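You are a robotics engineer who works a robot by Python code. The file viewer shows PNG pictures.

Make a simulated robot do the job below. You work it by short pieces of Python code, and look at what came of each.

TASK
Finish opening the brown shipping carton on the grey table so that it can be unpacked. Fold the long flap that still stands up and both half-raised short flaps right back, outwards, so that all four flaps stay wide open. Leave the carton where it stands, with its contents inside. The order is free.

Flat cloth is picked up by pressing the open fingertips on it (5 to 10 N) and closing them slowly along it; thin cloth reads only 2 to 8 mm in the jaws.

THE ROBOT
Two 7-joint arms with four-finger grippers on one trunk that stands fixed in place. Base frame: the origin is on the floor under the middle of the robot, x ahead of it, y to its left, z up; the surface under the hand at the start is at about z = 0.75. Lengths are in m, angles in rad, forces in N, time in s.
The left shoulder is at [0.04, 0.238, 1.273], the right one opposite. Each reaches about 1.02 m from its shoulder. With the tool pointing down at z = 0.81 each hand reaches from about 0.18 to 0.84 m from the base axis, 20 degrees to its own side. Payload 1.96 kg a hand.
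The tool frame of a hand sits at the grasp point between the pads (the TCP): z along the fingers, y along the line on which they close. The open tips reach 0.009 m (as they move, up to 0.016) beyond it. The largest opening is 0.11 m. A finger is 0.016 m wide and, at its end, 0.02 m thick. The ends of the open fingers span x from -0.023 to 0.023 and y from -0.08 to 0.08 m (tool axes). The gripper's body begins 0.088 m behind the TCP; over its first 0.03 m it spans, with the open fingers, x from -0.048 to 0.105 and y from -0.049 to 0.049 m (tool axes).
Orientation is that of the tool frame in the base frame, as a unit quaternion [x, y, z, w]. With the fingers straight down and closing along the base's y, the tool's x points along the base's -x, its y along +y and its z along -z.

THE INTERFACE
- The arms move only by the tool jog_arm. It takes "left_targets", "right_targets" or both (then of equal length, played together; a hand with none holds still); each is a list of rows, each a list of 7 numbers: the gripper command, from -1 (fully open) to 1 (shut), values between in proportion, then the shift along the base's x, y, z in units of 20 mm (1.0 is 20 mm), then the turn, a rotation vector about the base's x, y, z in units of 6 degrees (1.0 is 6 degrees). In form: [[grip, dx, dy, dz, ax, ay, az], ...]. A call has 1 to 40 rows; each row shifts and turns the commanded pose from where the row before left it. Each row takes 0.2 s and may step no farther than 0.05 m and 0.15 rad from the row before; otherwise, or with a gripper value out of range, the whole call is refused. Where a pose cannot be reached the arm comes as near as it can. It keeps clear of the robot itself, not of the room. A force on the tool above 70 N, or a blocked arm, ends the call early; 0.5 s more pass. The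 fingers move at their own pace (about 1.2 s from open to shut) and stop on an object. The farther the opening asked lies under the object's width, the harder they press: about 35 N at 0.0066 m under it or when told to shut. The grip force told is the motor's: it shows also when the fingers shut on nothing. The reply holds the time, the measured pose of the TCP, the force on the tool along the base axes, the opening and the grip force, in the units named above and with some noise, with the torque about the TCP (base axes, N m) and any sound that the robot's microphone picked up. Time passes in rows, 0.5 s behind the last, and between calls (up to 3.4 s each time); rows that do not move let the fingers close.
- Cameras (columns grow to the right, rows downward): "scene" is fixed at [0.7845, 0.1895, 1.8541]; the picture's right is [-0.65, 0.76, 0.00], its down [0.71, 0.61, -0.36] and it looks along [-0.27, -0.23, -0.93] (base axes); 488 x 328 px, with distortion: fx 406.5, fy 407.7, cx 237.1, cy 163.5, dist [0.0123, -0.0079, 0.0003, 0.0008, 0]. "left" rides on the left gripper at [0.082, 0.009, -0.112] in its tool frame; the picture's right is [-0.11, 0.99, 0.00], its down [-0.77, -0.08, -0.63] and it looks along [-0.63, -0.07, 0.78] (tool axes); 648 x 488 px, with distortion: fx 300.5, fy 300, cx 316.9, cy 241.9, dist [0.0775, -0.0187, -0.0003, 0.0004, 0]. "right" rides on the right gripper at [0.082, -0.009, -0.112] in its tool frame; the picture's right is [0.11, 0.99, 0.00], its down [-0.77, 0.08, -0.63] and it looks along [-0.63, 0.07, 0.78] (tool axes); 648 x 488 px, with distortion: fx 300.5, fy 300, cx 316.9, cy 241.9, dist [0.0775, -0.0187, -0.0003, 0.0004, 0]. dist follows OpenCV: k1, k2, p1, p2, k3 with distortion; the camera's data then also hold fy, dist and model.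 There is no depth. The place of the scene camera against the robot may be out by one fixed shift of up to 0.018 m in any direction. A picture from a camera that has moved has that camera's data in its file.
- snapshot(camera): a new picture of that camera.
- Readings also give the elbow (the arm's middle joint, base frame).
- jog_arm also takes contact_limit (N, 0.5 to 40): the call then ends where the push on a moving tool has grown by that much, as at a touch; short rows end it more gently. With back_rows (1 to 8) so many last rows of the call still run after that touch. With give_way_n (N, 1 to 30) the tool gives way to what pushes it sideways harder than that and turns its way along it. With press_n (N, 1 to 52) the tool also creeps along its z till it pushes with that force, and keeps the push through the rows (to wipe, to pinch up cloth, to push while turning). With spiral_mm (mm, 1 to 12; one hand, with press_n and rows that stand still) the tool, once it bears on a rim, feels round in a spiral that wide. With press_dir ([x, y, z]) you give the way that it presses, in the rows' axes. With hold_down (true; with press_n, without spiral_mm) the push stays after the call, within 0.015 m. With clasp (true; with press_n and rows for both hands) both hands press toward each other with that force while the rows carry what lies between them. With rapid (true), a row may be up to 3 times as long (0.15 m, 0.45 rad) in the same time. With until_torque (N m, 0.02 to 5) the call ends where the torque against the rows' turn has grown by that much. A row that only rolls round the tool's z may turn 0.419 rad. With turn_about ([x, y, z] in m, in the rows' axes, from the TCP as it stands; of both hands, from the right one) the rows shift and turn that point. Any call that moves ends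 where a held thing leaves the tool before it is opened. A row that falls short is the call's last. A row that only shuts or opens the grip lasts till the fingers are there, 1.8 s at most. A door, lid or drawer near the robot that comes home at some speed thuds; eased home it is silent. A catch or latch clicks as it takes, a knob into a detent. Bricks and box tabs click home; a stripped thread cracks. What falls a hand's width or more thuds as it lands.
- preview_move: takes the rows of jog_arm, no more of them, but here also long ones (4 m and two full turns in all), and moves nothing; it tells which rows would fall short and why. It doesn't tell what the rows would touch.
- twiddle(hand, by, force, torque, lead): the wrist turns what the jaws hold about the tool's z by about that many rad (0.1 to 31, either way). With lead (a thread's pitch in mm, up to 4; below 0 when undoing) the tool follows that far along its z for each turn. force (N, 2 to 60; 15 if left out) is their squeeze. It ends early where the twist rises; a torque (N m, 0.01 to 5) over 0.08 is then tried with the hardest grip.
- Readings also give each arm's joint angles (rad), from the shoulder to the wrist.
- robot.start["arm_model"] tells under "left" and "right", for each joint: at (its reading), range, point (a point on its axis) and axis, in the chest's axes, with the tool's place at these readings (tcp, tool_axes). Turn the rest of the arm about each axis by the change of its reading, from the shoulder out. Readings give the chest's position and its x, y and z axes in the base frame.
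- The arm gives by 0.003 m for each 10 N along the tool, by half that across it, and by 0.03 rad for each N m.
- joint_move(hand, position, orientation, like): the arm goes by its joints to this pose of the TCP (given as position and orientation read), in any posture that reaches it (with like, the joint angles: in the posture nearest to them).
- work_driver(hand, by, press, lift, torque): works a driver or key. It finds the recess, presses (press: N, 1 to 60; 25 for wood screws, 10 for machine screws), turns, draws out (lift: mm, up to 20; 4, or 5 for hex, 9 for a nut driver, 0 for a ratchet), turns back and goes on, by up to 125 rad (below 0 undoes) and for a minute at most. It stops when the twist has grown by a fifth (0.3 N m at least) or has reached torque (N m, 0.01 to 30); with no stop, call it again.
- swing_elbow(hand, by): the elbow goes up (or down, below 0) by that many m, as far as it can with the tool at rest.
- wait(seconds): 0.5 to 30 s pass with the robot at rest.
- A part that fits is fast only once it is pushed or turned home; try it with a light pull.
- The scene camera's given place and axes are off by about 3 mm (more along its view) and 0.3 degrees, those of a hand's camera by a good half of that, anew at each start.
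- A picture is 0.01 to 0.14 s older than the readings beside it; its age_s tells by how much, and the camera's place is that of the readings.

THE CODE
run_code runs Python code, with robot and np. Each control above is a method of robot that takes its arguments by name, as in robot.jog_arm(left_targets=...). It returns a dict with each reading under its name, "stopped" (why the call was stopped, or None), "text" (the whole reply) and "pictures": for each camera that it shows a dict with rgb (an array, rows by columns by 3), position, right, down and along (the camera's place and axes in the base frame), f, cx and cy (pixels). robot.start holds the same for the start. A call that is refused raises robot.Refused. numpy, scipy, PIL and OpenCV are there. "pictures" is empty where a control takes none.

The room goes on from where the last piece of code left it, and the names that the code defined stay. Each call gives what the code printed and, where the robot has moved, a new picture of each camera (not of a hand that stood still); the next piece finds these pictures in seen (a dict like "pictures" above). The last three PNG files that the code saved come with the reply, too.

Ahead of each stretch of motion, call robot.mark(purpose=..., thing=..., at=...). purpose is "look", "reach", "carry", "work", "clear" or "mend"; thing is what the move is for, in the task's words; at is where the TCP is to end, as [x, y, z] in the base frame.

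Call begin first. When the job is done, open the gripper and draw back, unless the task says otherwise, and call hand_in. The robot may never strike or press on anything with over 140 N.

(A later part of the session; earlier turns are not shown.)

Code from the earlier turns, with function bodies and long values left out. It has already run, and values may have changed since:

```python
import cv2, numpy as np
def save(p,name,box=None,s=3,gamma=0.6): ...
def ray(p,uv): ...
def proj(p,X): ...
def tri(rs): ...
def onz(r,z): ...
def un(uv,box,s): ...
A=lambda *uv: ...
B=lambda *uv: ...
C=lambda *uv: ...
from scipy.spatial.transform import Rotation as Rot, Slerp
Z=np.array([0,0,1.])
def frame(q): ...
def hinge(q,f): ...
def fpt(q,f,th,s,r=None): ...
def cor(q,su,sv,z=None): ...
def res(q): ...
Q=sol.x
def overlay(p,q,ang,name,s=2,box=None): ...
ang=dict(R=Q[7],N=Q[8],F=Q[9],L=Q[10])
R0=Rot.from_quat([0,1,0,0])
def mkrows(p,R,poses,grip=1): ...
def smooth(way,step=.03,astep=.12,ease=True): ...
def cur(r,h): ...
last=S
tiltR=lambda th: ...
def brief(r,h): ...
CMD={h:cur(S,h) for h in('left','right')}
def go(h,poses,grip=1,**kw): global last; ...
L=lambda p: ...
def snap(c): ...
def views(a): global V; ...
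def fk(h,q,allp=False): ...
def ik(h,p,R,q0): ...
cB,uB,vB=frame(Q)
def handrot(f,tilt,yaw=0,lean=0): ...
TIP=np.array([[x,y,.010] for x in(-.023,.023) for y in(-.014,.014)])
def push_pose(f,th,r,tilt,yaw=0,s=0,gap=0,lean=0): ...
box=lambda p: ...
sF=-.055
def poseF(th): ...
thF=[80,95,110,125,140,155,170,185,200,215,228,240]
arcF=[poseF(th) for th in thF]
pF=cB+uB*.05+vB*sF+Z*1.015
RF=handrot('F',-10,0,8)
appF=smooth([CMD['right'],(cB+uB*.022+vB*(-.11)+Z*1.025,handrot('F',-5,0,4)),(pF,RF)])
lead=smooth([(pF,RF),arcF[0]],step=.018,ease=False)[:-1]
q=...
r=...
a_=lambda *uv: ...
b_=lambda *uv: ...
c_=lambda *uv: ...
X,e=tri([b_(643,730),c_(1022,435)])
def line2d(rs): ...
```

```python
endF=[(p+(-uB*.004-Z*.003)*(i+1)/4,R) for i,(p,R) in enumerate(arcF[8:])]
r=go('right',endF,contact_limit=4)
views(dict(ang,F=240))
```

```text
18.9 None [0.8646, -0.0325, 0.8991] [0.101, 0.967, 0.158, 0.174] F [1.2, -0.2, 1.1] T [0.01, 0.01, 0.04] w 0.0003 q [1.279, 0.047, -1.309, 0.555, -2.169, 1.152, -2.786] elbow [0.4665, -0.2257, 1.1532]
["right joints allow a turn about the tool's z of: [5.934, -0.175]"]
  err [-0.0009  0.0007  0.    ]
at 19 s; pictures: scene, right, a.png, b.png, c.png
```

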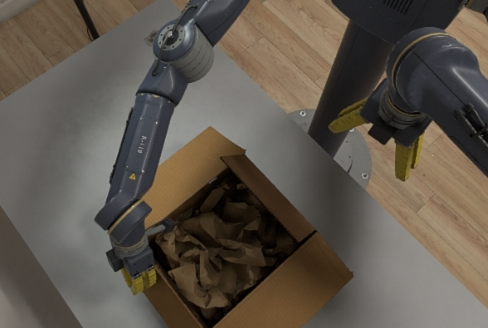

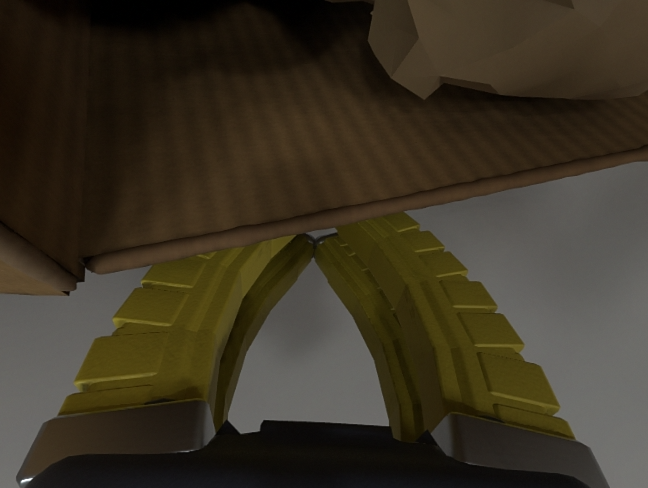

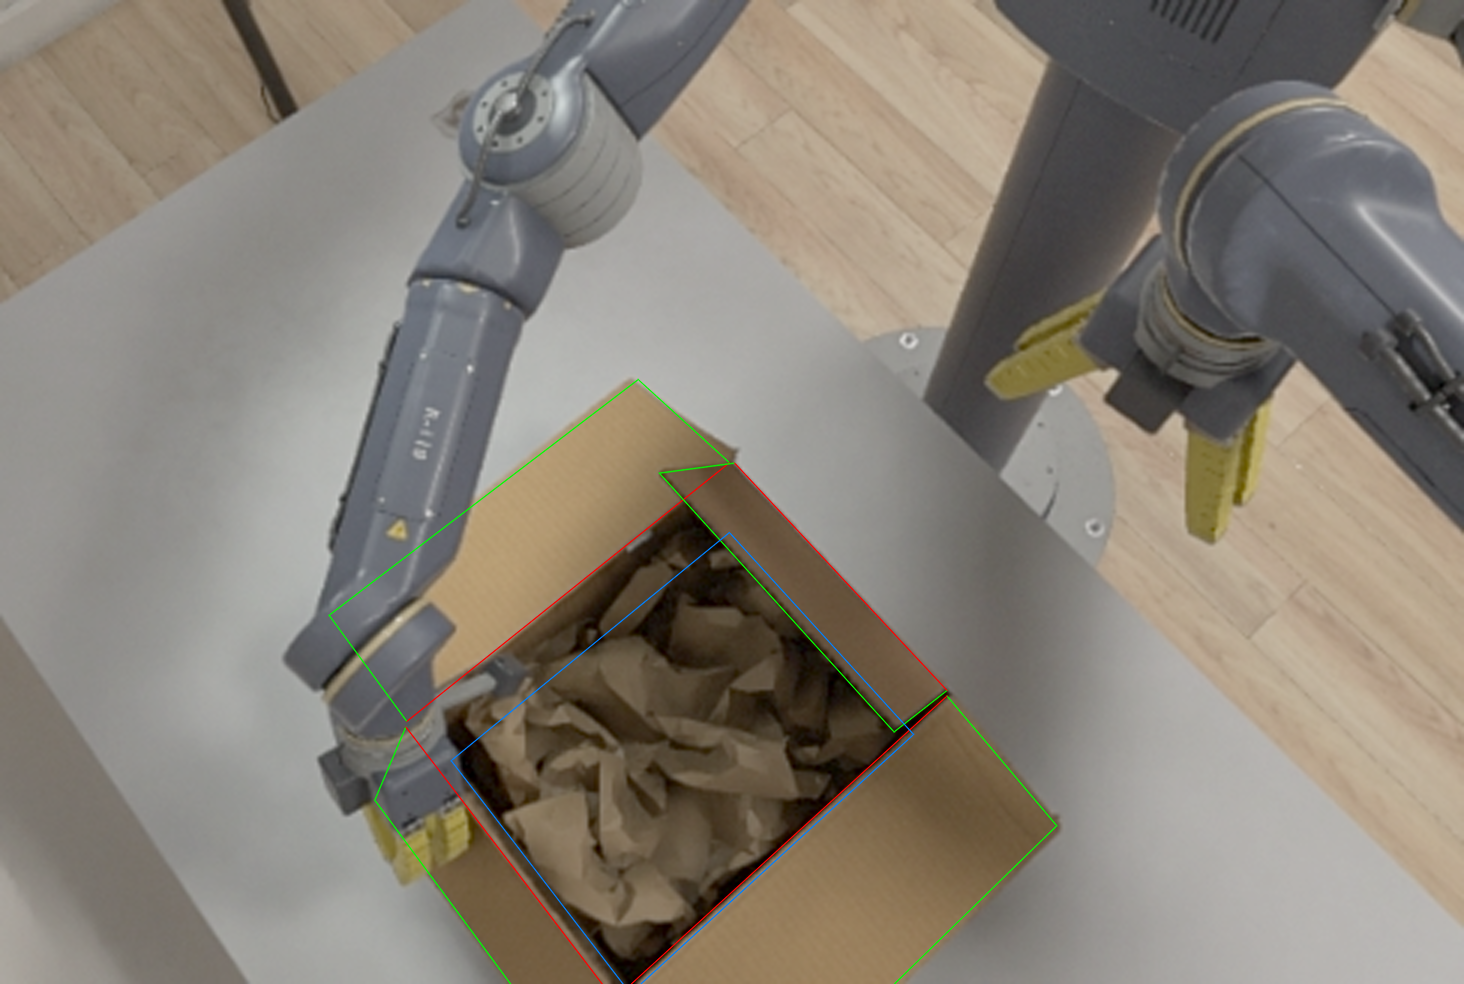

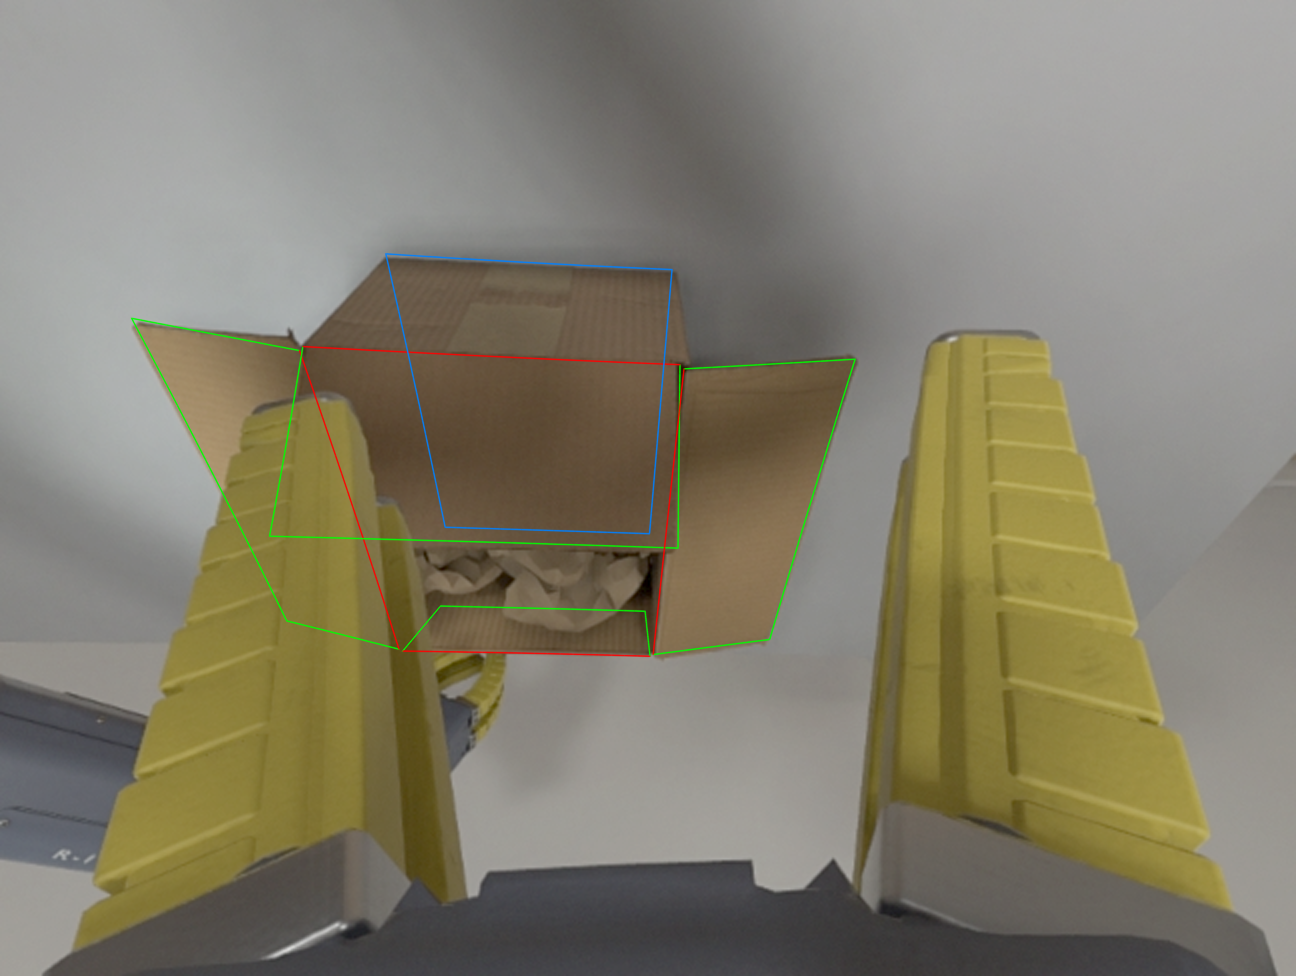

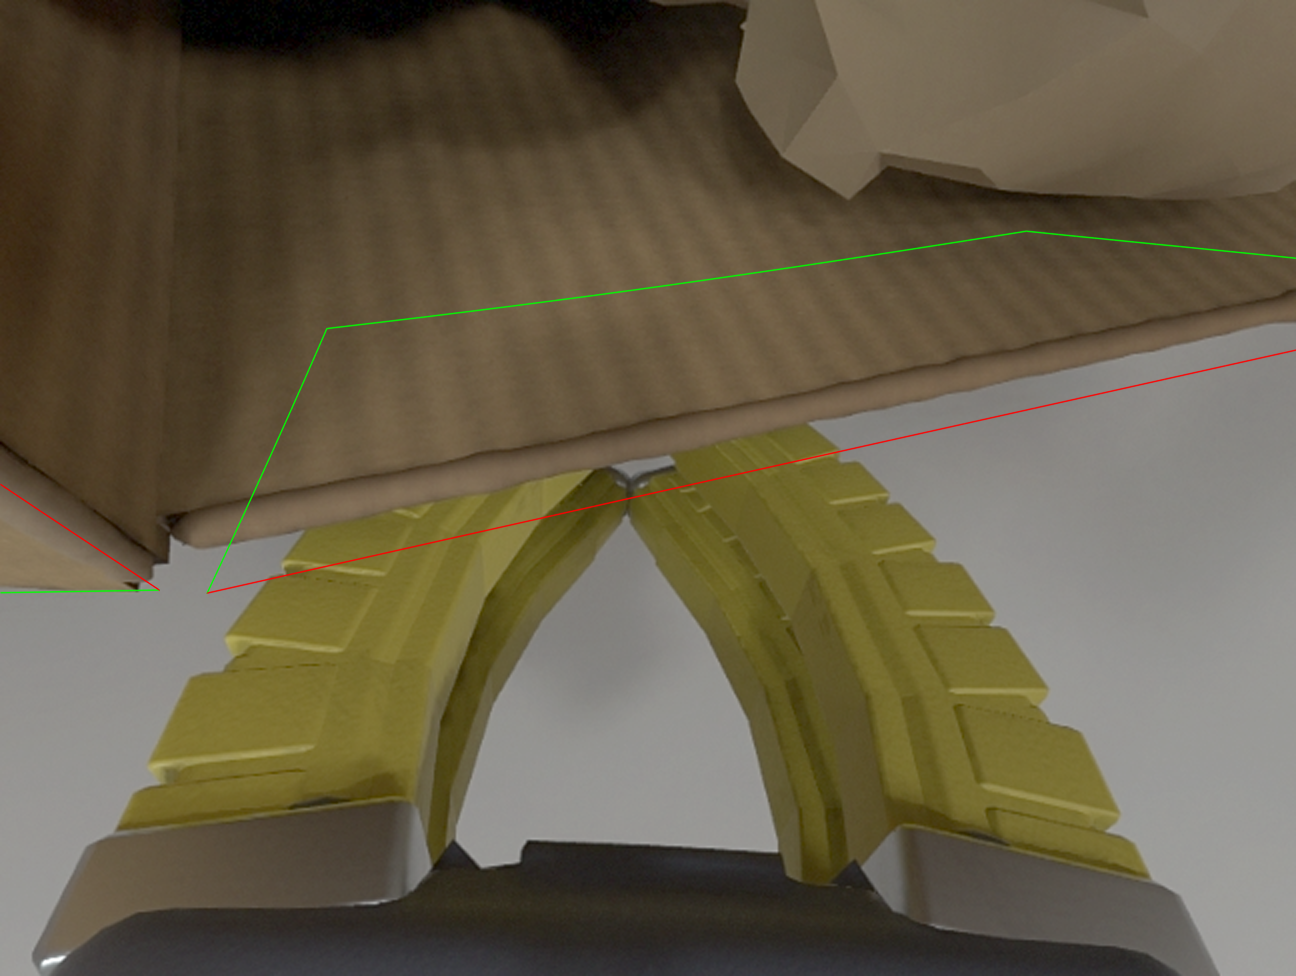

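```python
Rf=endF[-1][1]
pv=cB+uB*.185+vB*sF+Z*1.0
rel=smooth([CMD['right'],(cB+uB*.219+vB*sF+Z*.927,Rf),(cB+uB*.214+vB*sF+Z*.965,Rf),(pv,handrot('F',-17,0,20))],step=.02)
robot.mark(purpose='clear',thing='far short flap',at=L(pv))
r=go('right',rel)
views(dict(ang,F=195))
```

```text
20.8 None [0.8401, -0.0305, 0.9992] [0.097, 0.969, 0.16, 0.16] F [0.2, 0.5, -0.1] T [0.01, 0.01, 0.0] w 0.0003 q [1.381, 0.175, -1.323, 0.885, -2.238, 1.37, -2.649] elbow [0.4778, -0.2867, 1.1996]
["right joints allow a turn about the tool's z of: [5.934, -0.349]"]
  err [-0.0003 -0.0011 -0.0008]
at 21 s; pictures: scene, right, a.png, b.png, c.png
```

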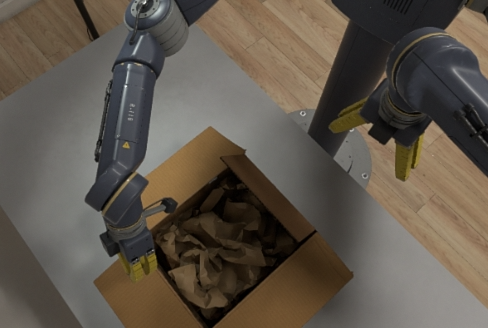

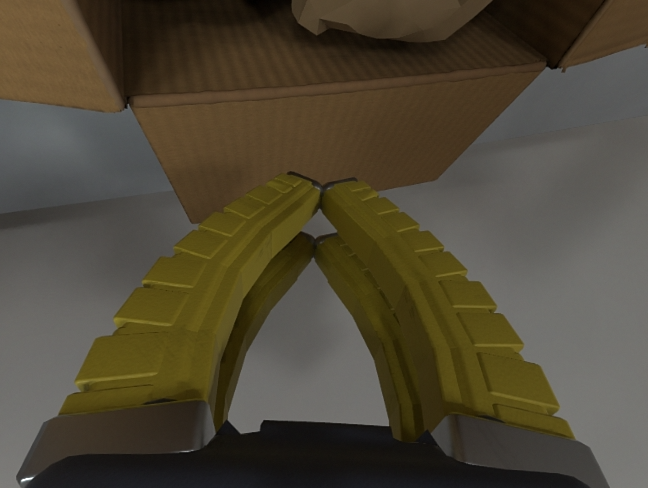

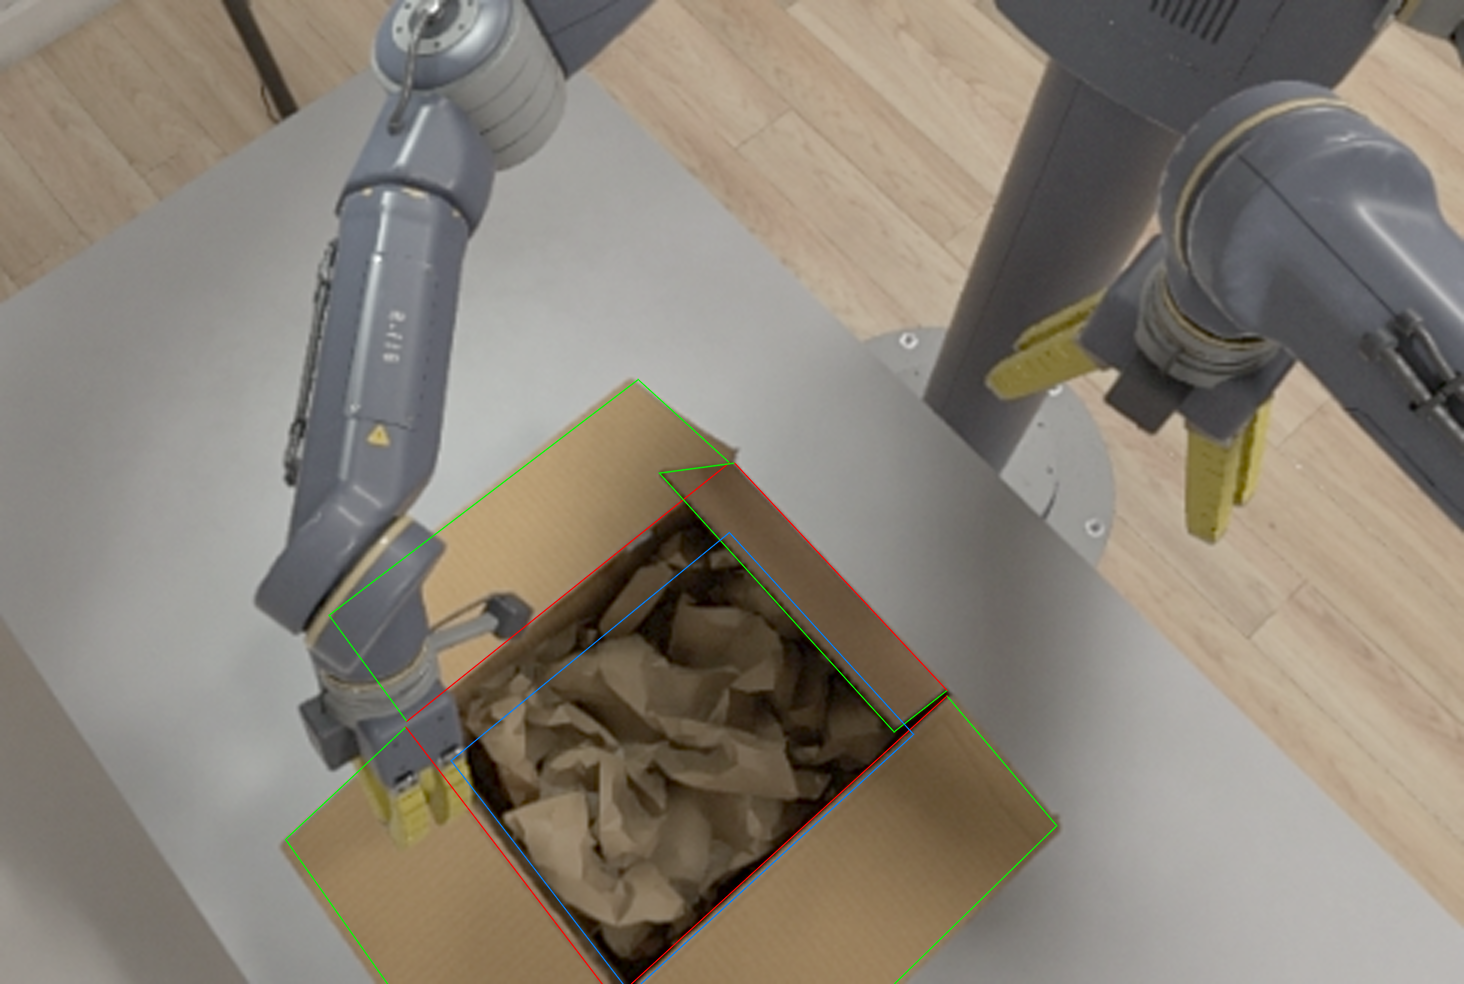

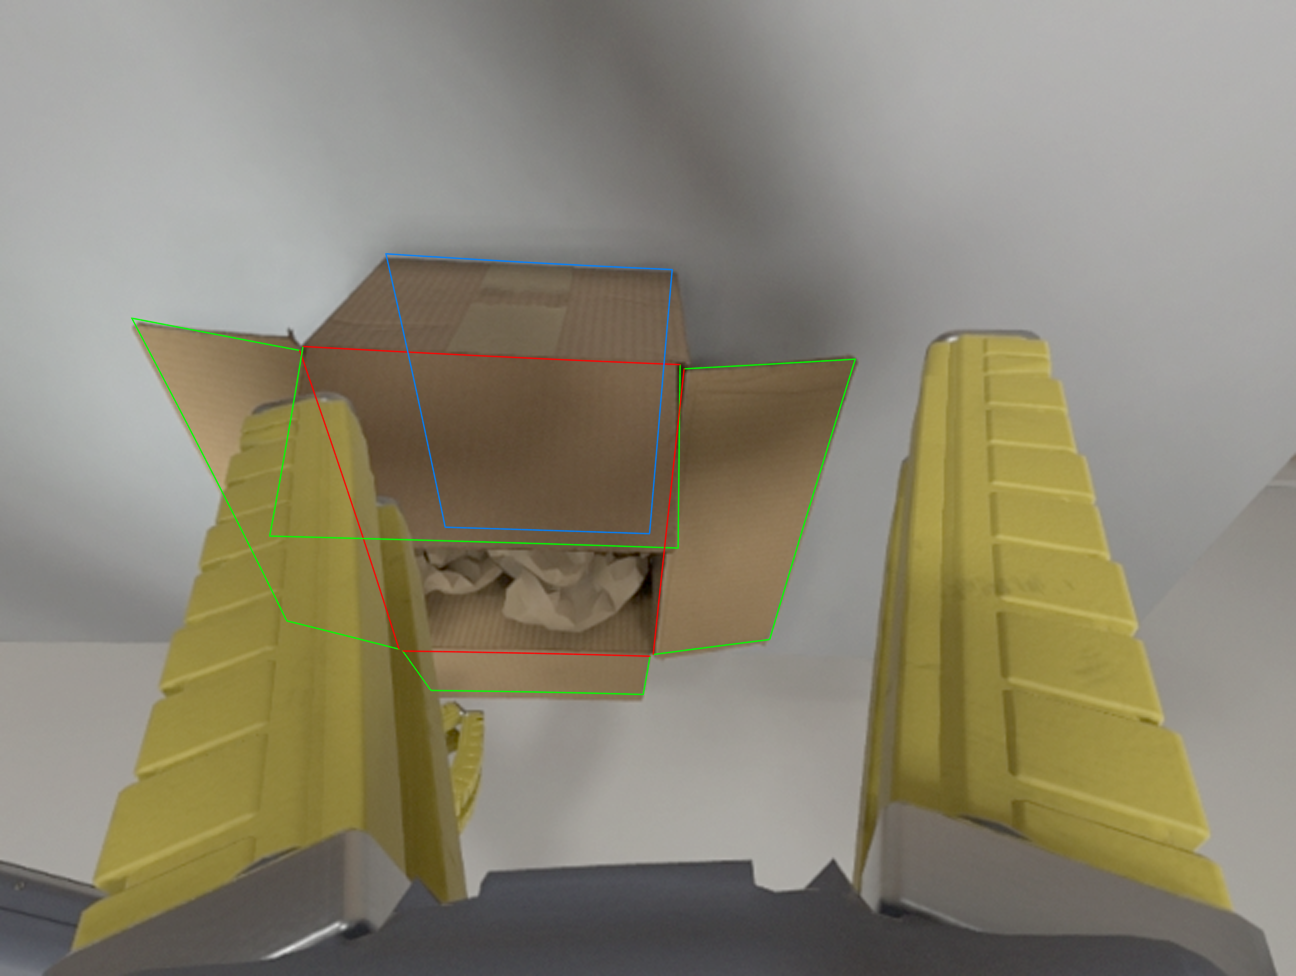

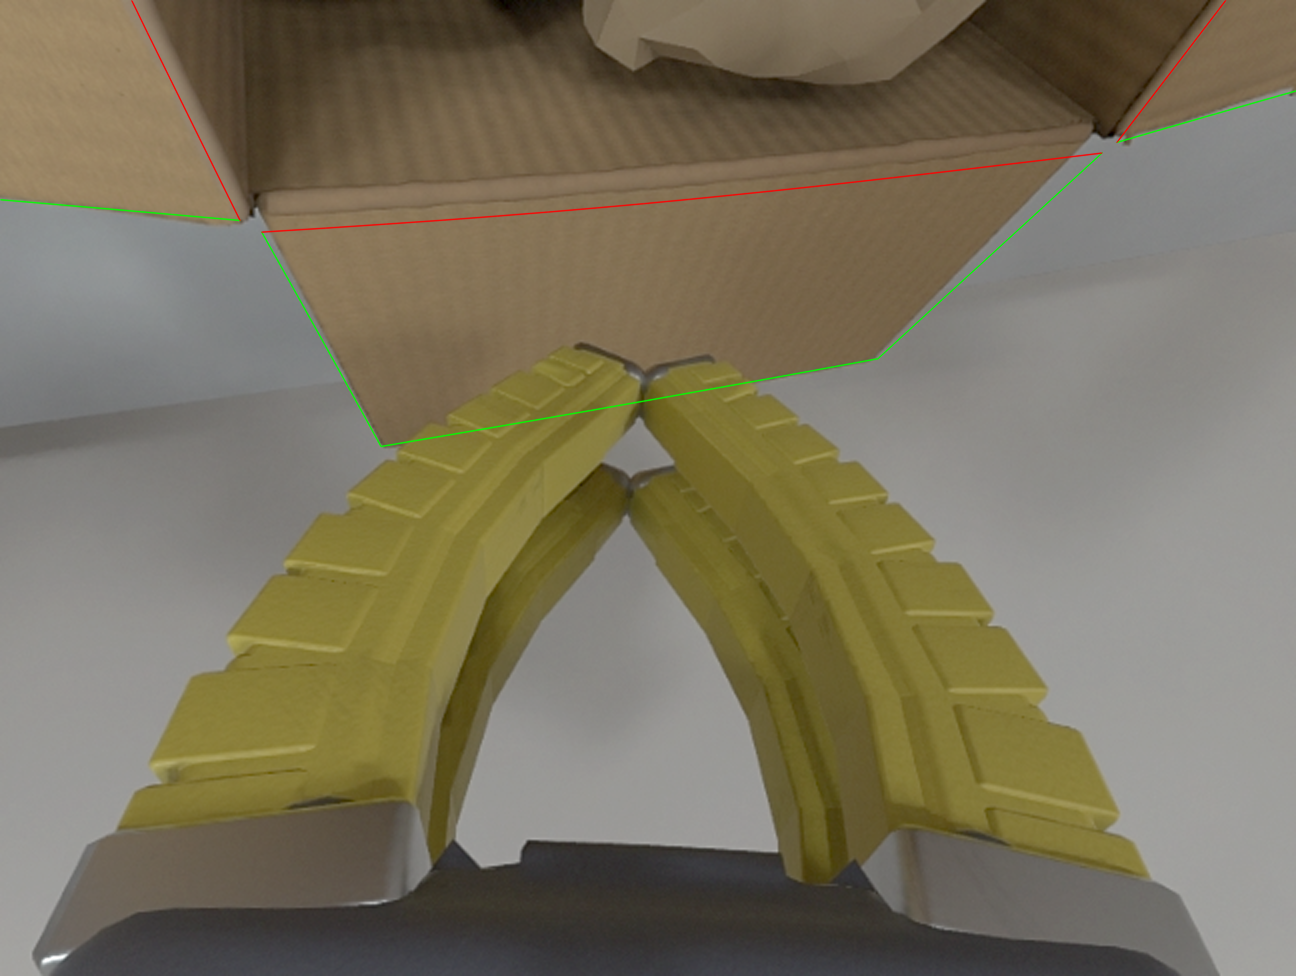

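```python
ang['F']=194
sN=-.055
def poseN(th): return push_pose('N',th,np.interp(th,[90,170],[.08,.075]),np.interp(th,[90,245],[-10,8]),0,sN,lean=20)
thN=[80,95,110,125,140,155,170,185,200,212,224,235,245]
arcN=[poseN(th) for th in thN]
pN=cB-uB*.05+vB*sN+Z*1.005;RN=handrot('N',-10,0,20)
appN=smooth([CMD['right'],(pN,RN)],step=.032)
leadN=smooth([(pN,RN),arcN[0]],step=.018,ease=False)[:-1]
q=np.array(last['right_joint angles'])
pl,Rl=CMD['left'];LP=pl+Rl.apply([[x,-.08,.009] for x in(-.023,.023)]+[[x,-.049,-.088] for x in(-.048,.105)])
for p,R in appN+leadN+arcN:
    q,e=ik('right',p,R,q)
    ax=np.array([p-R.apply(Z)*d for d in np.linspace(0,.28,15)])
    print(box(p),'cam',box(p+R.apply([.105,-.02,-.088])),round(e,4),q.round(2),'toL',np.linalg.norm(ax[:,None]-LP[None],axis=2).min().round(3))
print(robot.preview_move(right_targets=mkrows(*CMD['right'],appN+leadN+arcN))['text'])
```

```text
[ 0.1703 -0.055   1.0003] cam [ 0.0458 -0.0933  1.0472] 0.0 [ 1.38  0.2  -1.33  0.94 -2.23  1.4  -2.63] toL 0.371
[ 0.1409 -0.055   1.0009] cam [ 0.02   -0.0958  1.0546] 0.0 [ 1.38  0.23 -1.34  1.04 -2.21  1.46 -2.6 ] toL 0.36
[ 0.1116 -0.055   1.0016] cam [-0.0054 -0.0982  1.0618] 0.0 [ 1.37  0.26 -1.34  1.13 -2.2   1.51 -2.57] toL 0.348
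[ 0.0822 -0.055   1.0022] cam [-0.0303 -0.1005  1.0688] 0.0 [ 1.37  0.29 -1.35  1.22 -2.17  1.56 -2.55] toL 0.331
[ 0.0528 -0.055   1.0028] cam [-0.0549 -0.1027  1.0755] 0.0 [ 1.36  0.31 -1.35  1.29 -2.15  1.6  -2.52] toL 0.312
[ 0.0234 -0.055   1.0034] cam [-0.0791 -0.1049  1.0819] 0.0 [ 1.36  0.33 -1.34  1.36 -2.12  1.64 -2.5 ] toL 0.293
[-0.0059 -0.055   1.0041] cam [-0.103  -0.1069  1.0881] 0.0 [ 1.35  0.35 -1.34  1.43 -2.1   1.67 -2.48] toL 0.273
[-0.0353 -0.055   1.0047] cam [-0.1265 -0.1088  1.0939] 0.0 [ 1.33  0.36 -1.34  1.49 -2.07  1.7  -2.45] toL 0.253
[-0.05  -0.055  1.005] cam [-0.1381 -0.1097  1.0967] 0.0 [ 1.33  0.37 -1.33  1.52 -2.06  1.71 -2.44] toL 0.243
[-0.0647 -0.055   1.0071] cam [-0.1528 -0.1097  1.0988] 0.0 [ 1.32  0.38 -1.33  1.57 -2.07  1.72 -2.39] toL 0.23
[-0.0794 -0.055   1.0091] cam [-0.1675 -0.1097  1.1009] 0.0 [ 1.31  0.39 -1.32  1.63 -2.08  1.72 -2.35] toL 0.217
[-0.094  -0.055   1.0112] cam [-0.1822 -0.1097  1.1029] 0.0 [ 1.31  0.39 -1.32  1.68 -2.09  1.72 -2.31] toL 0.205
[-0.1087 -0.055   1.0133] cam [-0.1968 -0.1097  1.105 ] 0.0 [ 1.3   0.4  -1.32  1.73 -2.1   1.72 -2.27] toL 0.192
[-0.1234 -0.055   1.0153] cam [-0.2115 -0.1097  1.1071] 0.0 [ 1.3   0.41 -1.31  1.78 -2.11  1.72 -2.23] toL 0.181
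[-0.1451 -0.055   1.0226] cam [-0.2343 -0.1094  1.1135] 0.0 [ 1.3   0.41 -1.31  1.85 -2.13  1.73 -2.16] toL 0.162
[-0.1674 -0.055   1.0233] cam [-0.2597 -0.1084  1.1116] 0.0 [ 1.29  0.42 -1.31  1.94 -2.18  1.73 -2.07] toL 0.145
[-0.1898 -0.055   1.0176] cam [-0.2852 -0.1074  1.1032] 0.0 [ 1.27  0.42 -1.32  2.02 -2.24  1.73 -1.99] toL 0.133
[-0.2102 -0.055   1.0053] cam [-0.3085 -0.1064  1.0881] 0.0 [ 1.25  0.41 -1.34  2.09 -2.31  1.73 -1.91] toL 0.127
[-0.2264 -0.055   0.987 ] cam [-0.3275 -0.1054  1.067 ] 0.0 [ 1.22  0.41 -1.37  2.15 -2.39  1.73 -1.85] toL 0.129
[-0.2363 -0.055   0.9645] cam [-0.3402 -0.1043  1.0415] 0.0 [ 1.19  0.41 -1.41  2.18 -2.48  1.72 -1.81] toL 0.135
[-0.24  -0.055  0.943] cam [-0.3466 -0.1032  1.017 ] 0.0 [ 1.16  0.4  -1.45  2.18 -2.55  1.7  -1.78] toL 0.142
[-0.24   -0.055   0.9281] cam [-0.3491 -0.1021  0.999 ] 0.0 [ 1.14  0.4  -1.48  2.19 -2.61  1.69 -1.76] toL 0.145
[-0.2377 -0.055   0.9157] cam [-0.3488 -0.1012  0.9842] 0.0 [ 1.12  0.4  -1.5   2.18 -2.66  1.68 -1.75] toL 0.149
[-0.2331 -0.055   0.9033] cam [-0.3462 -0.1003  0.9692] 0.0 [ 1.11  0.41 -1.52  2.17 -2.7   1.67 -1.74] toL 0.152
[-0.2266 -0.055   0.8923] cam [-0.3414 -0.0994  0.9558] 0.0 [ 1.1   0.41 -1.53  2.15 -2.74  1.65 -1.74] toL 0.156
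[-0.2187 -0.055   0.883 ] cam [-0.3349 -0.0986  0.9443] 0.0 [ 1.09  0.41 -1.54  2.13 -2.76  1.63 -1.75] toL 0.159
every row is in reach
at 21 s; pictures: scene
```

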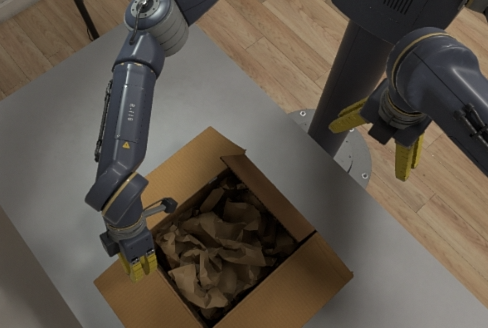

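```python
robot.mark(purpose='reach',thing='near half-raised short flap',at=L(pN))
r=go('right',appN)
if not r['stopped']:
    robot.mark(purpose='work',thing='near half-raised short flap',at=L(arcN[-1][0]))
    r=go('right',leadN+arcN[:9])
    if not r['stopped'] and np.linalg.norm(r['right_wrist_force'])<4 and np.linalg.norm(np.array(r['right_position'])-arcN[8][0])<.006:
        r=go('right',arcN[9:],contact_limit=4)
views(dict(ang,N=243))
```

```text
23.0 None [0.6085, 0.0039, 1.0052] [0.06, 0.979, 0.179, -0.071] F [0.4, 0.4, -0.8] T [0.01, 0.0, 0.02] w 0.0003 q [1.319, 0.368, -1.323, 1.518, -2.07, 1.721, -2.442] elbow [0.452, -0.3664, 1.1757]
["right joints allow a turn about the tool's z of: [5.934, -0.524]"]
  err [ 0.0003 -0.0023  0.0002]
25.9 None [0.4197, 0.0369, 0.9283] [0.078, 0.982, 0.17, 0.037] F [0.1, 0.2, 0.2] T [-0.01, -0.01, 0.01] w 0.0003 q [1.14, 0.398, -1.475, 2.183, -2.613, 1.702, -1.766] elbow [0.4211, -0.3816, 1.1013]
["right joints allow a turn about the tool's z of: [5.061, -2.618]"]
  err [-0.0007  0.0019  0.0002]
28.3 None [0.4409, 0.0314, 0.883] [0.085, 0.979, 0.168, 0.08] F [-0.4, 0.8, 1.6] T [-0.01, -0.02, -0.03] w 0.0003 q [1.089, 0.41, -1.546, 2.131, -2.752, 1.63, -1.745] elbow [0.4125, -0.3843, 1.0801]
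["right joints allow a turn about the tool's z of: [4.887, -2.618]"]
  err [-0.0005 -0.0003  0.    ]
at 28 s; pictures: scene, right, a.png, b.png, c.png
```

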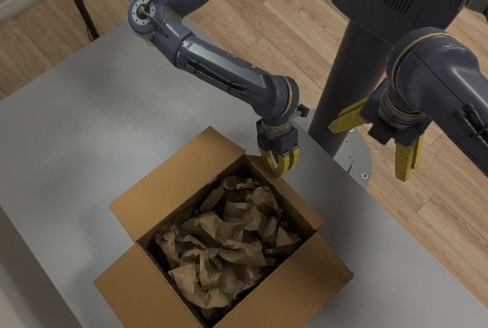

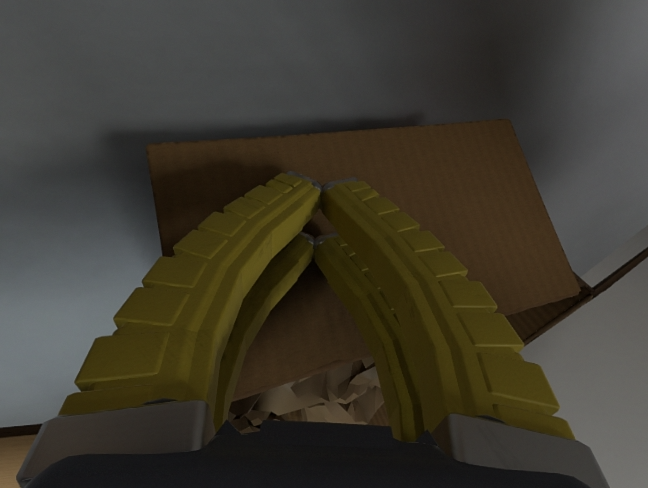

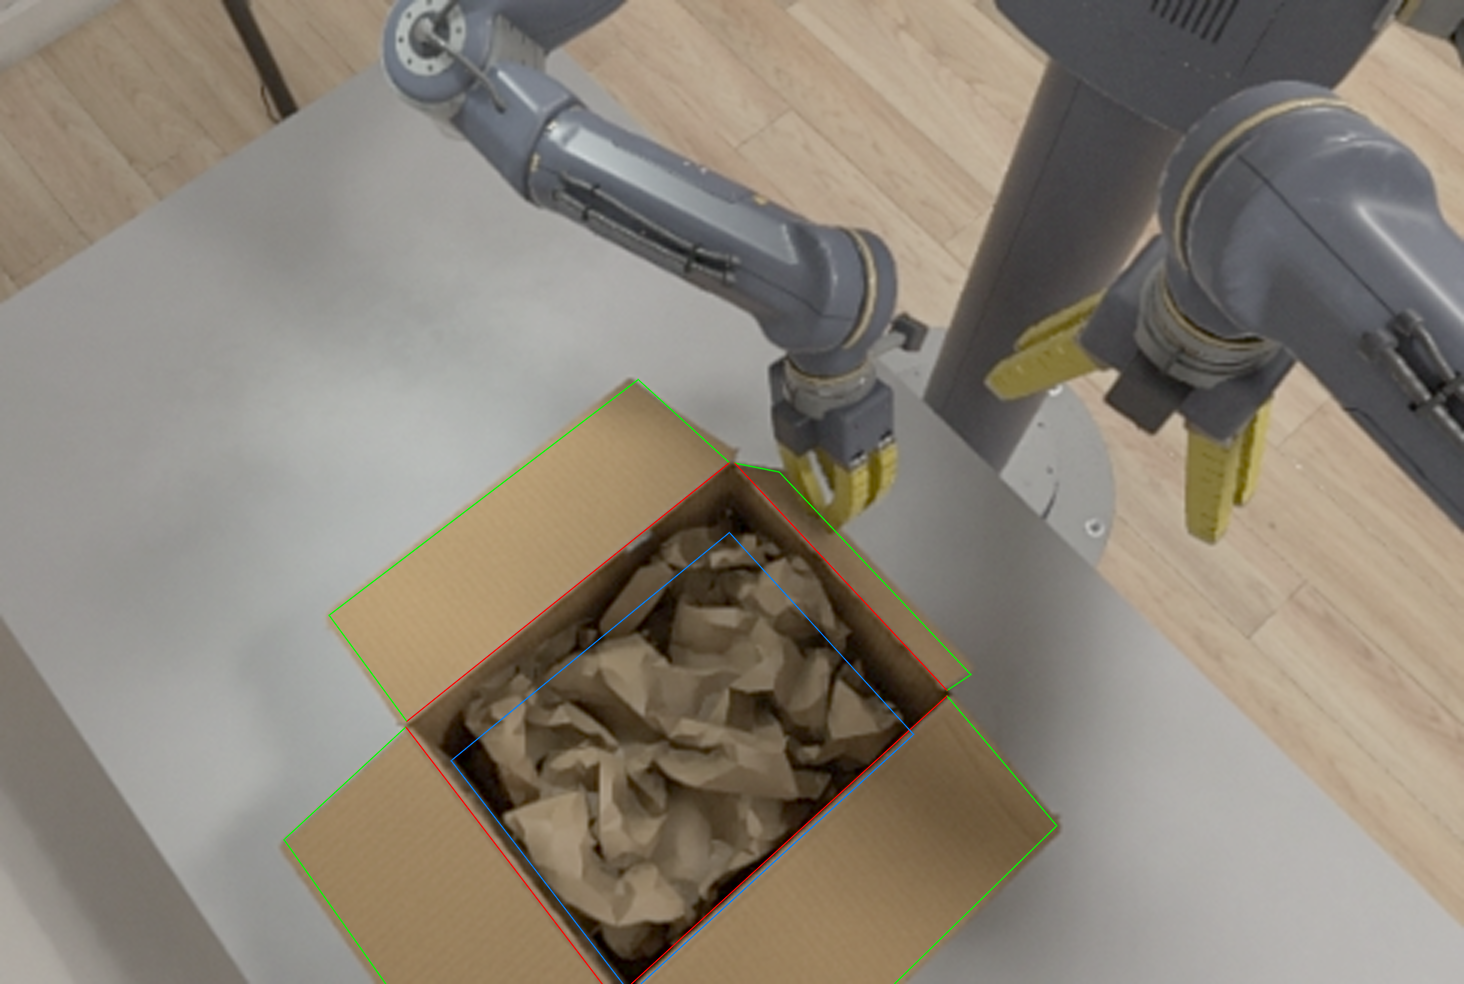

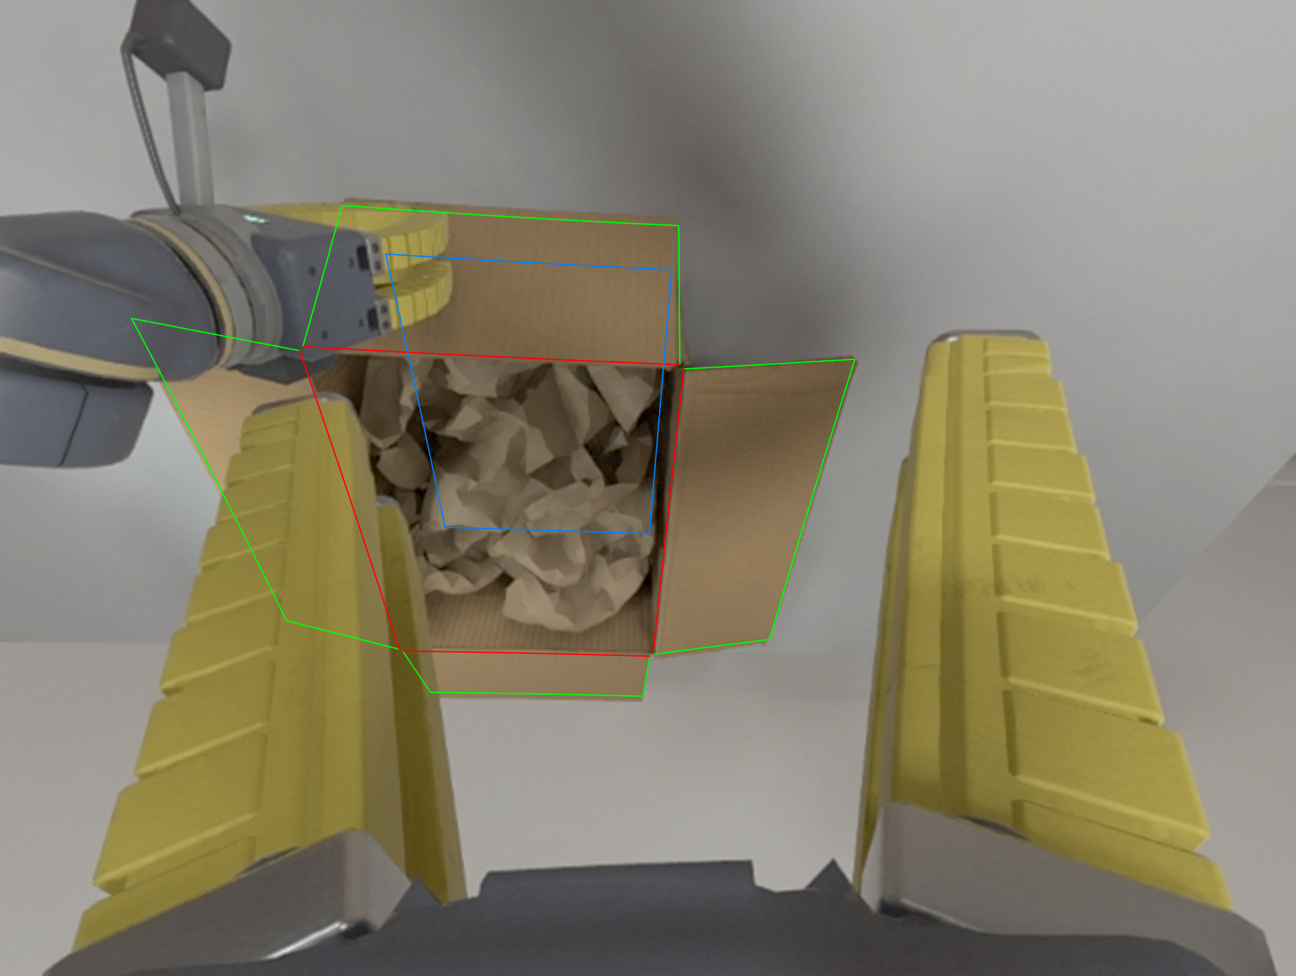

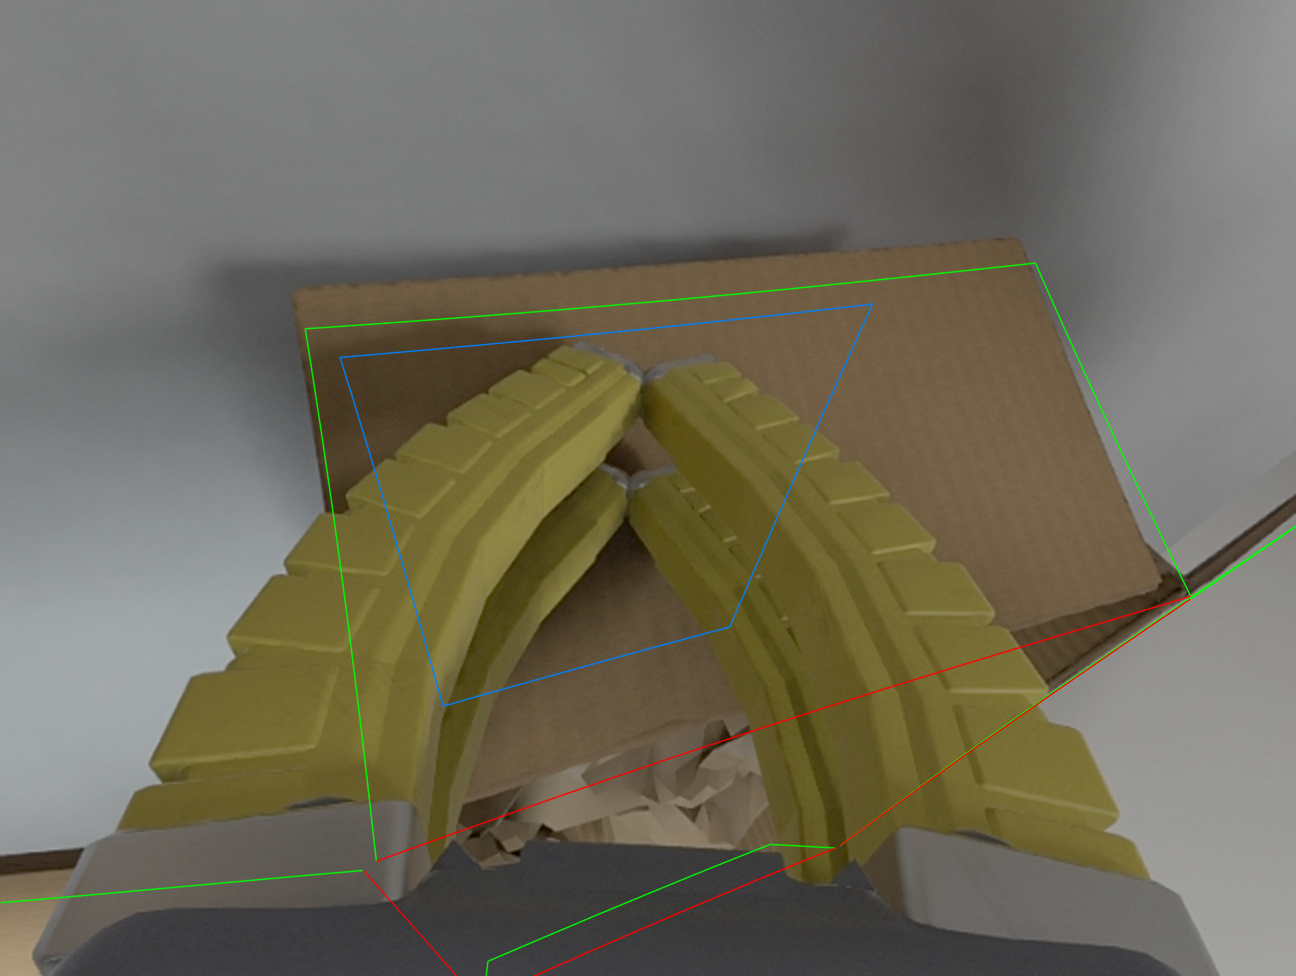

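```python
pe=np.array([.43,-.13,1.12])
out=smooth([CMD['right'],poseN(205),(cB-uB*.238+vB*(sN-.005)+Z*.975,handrot('N',0,0,18)),(pe,handrot('N',0,0,5))],step=.025)
grip=[1 if p[2]<.985 else -1 for p,R in out]
pr=robot.preview_move(right_targets=mkrows(*CMD['right'],out,grip))['text'];print(pr)
if 'every row' in pr:
    robot.mark(purpose='clear',thing='near short flap',at=L(pe))
    r=go('right',out,grip)
views(dict(ang,N=194))
```

```text
every row is in reach
31.6 None [0.4303, -0.1303, 1.1192] [0.077, 0.996, 0.044, 0.004] F [0.5, -0.1, 0.3] T [-0.03, 0.0, 0.02] w 0.1095 q [1.573, 0.674, -1.34, 2.267, -2.121, 2.039, -2.065] elbow [0.4083, -0.4867, 1.2831]
["right joints allow a turn about the tool's z of: [5.585, -1.047]"]
  err [ 0.0003 -0.0003 -0.0008]
at 32 s; pictures: scene, right, a.png, b.png, c.png
```

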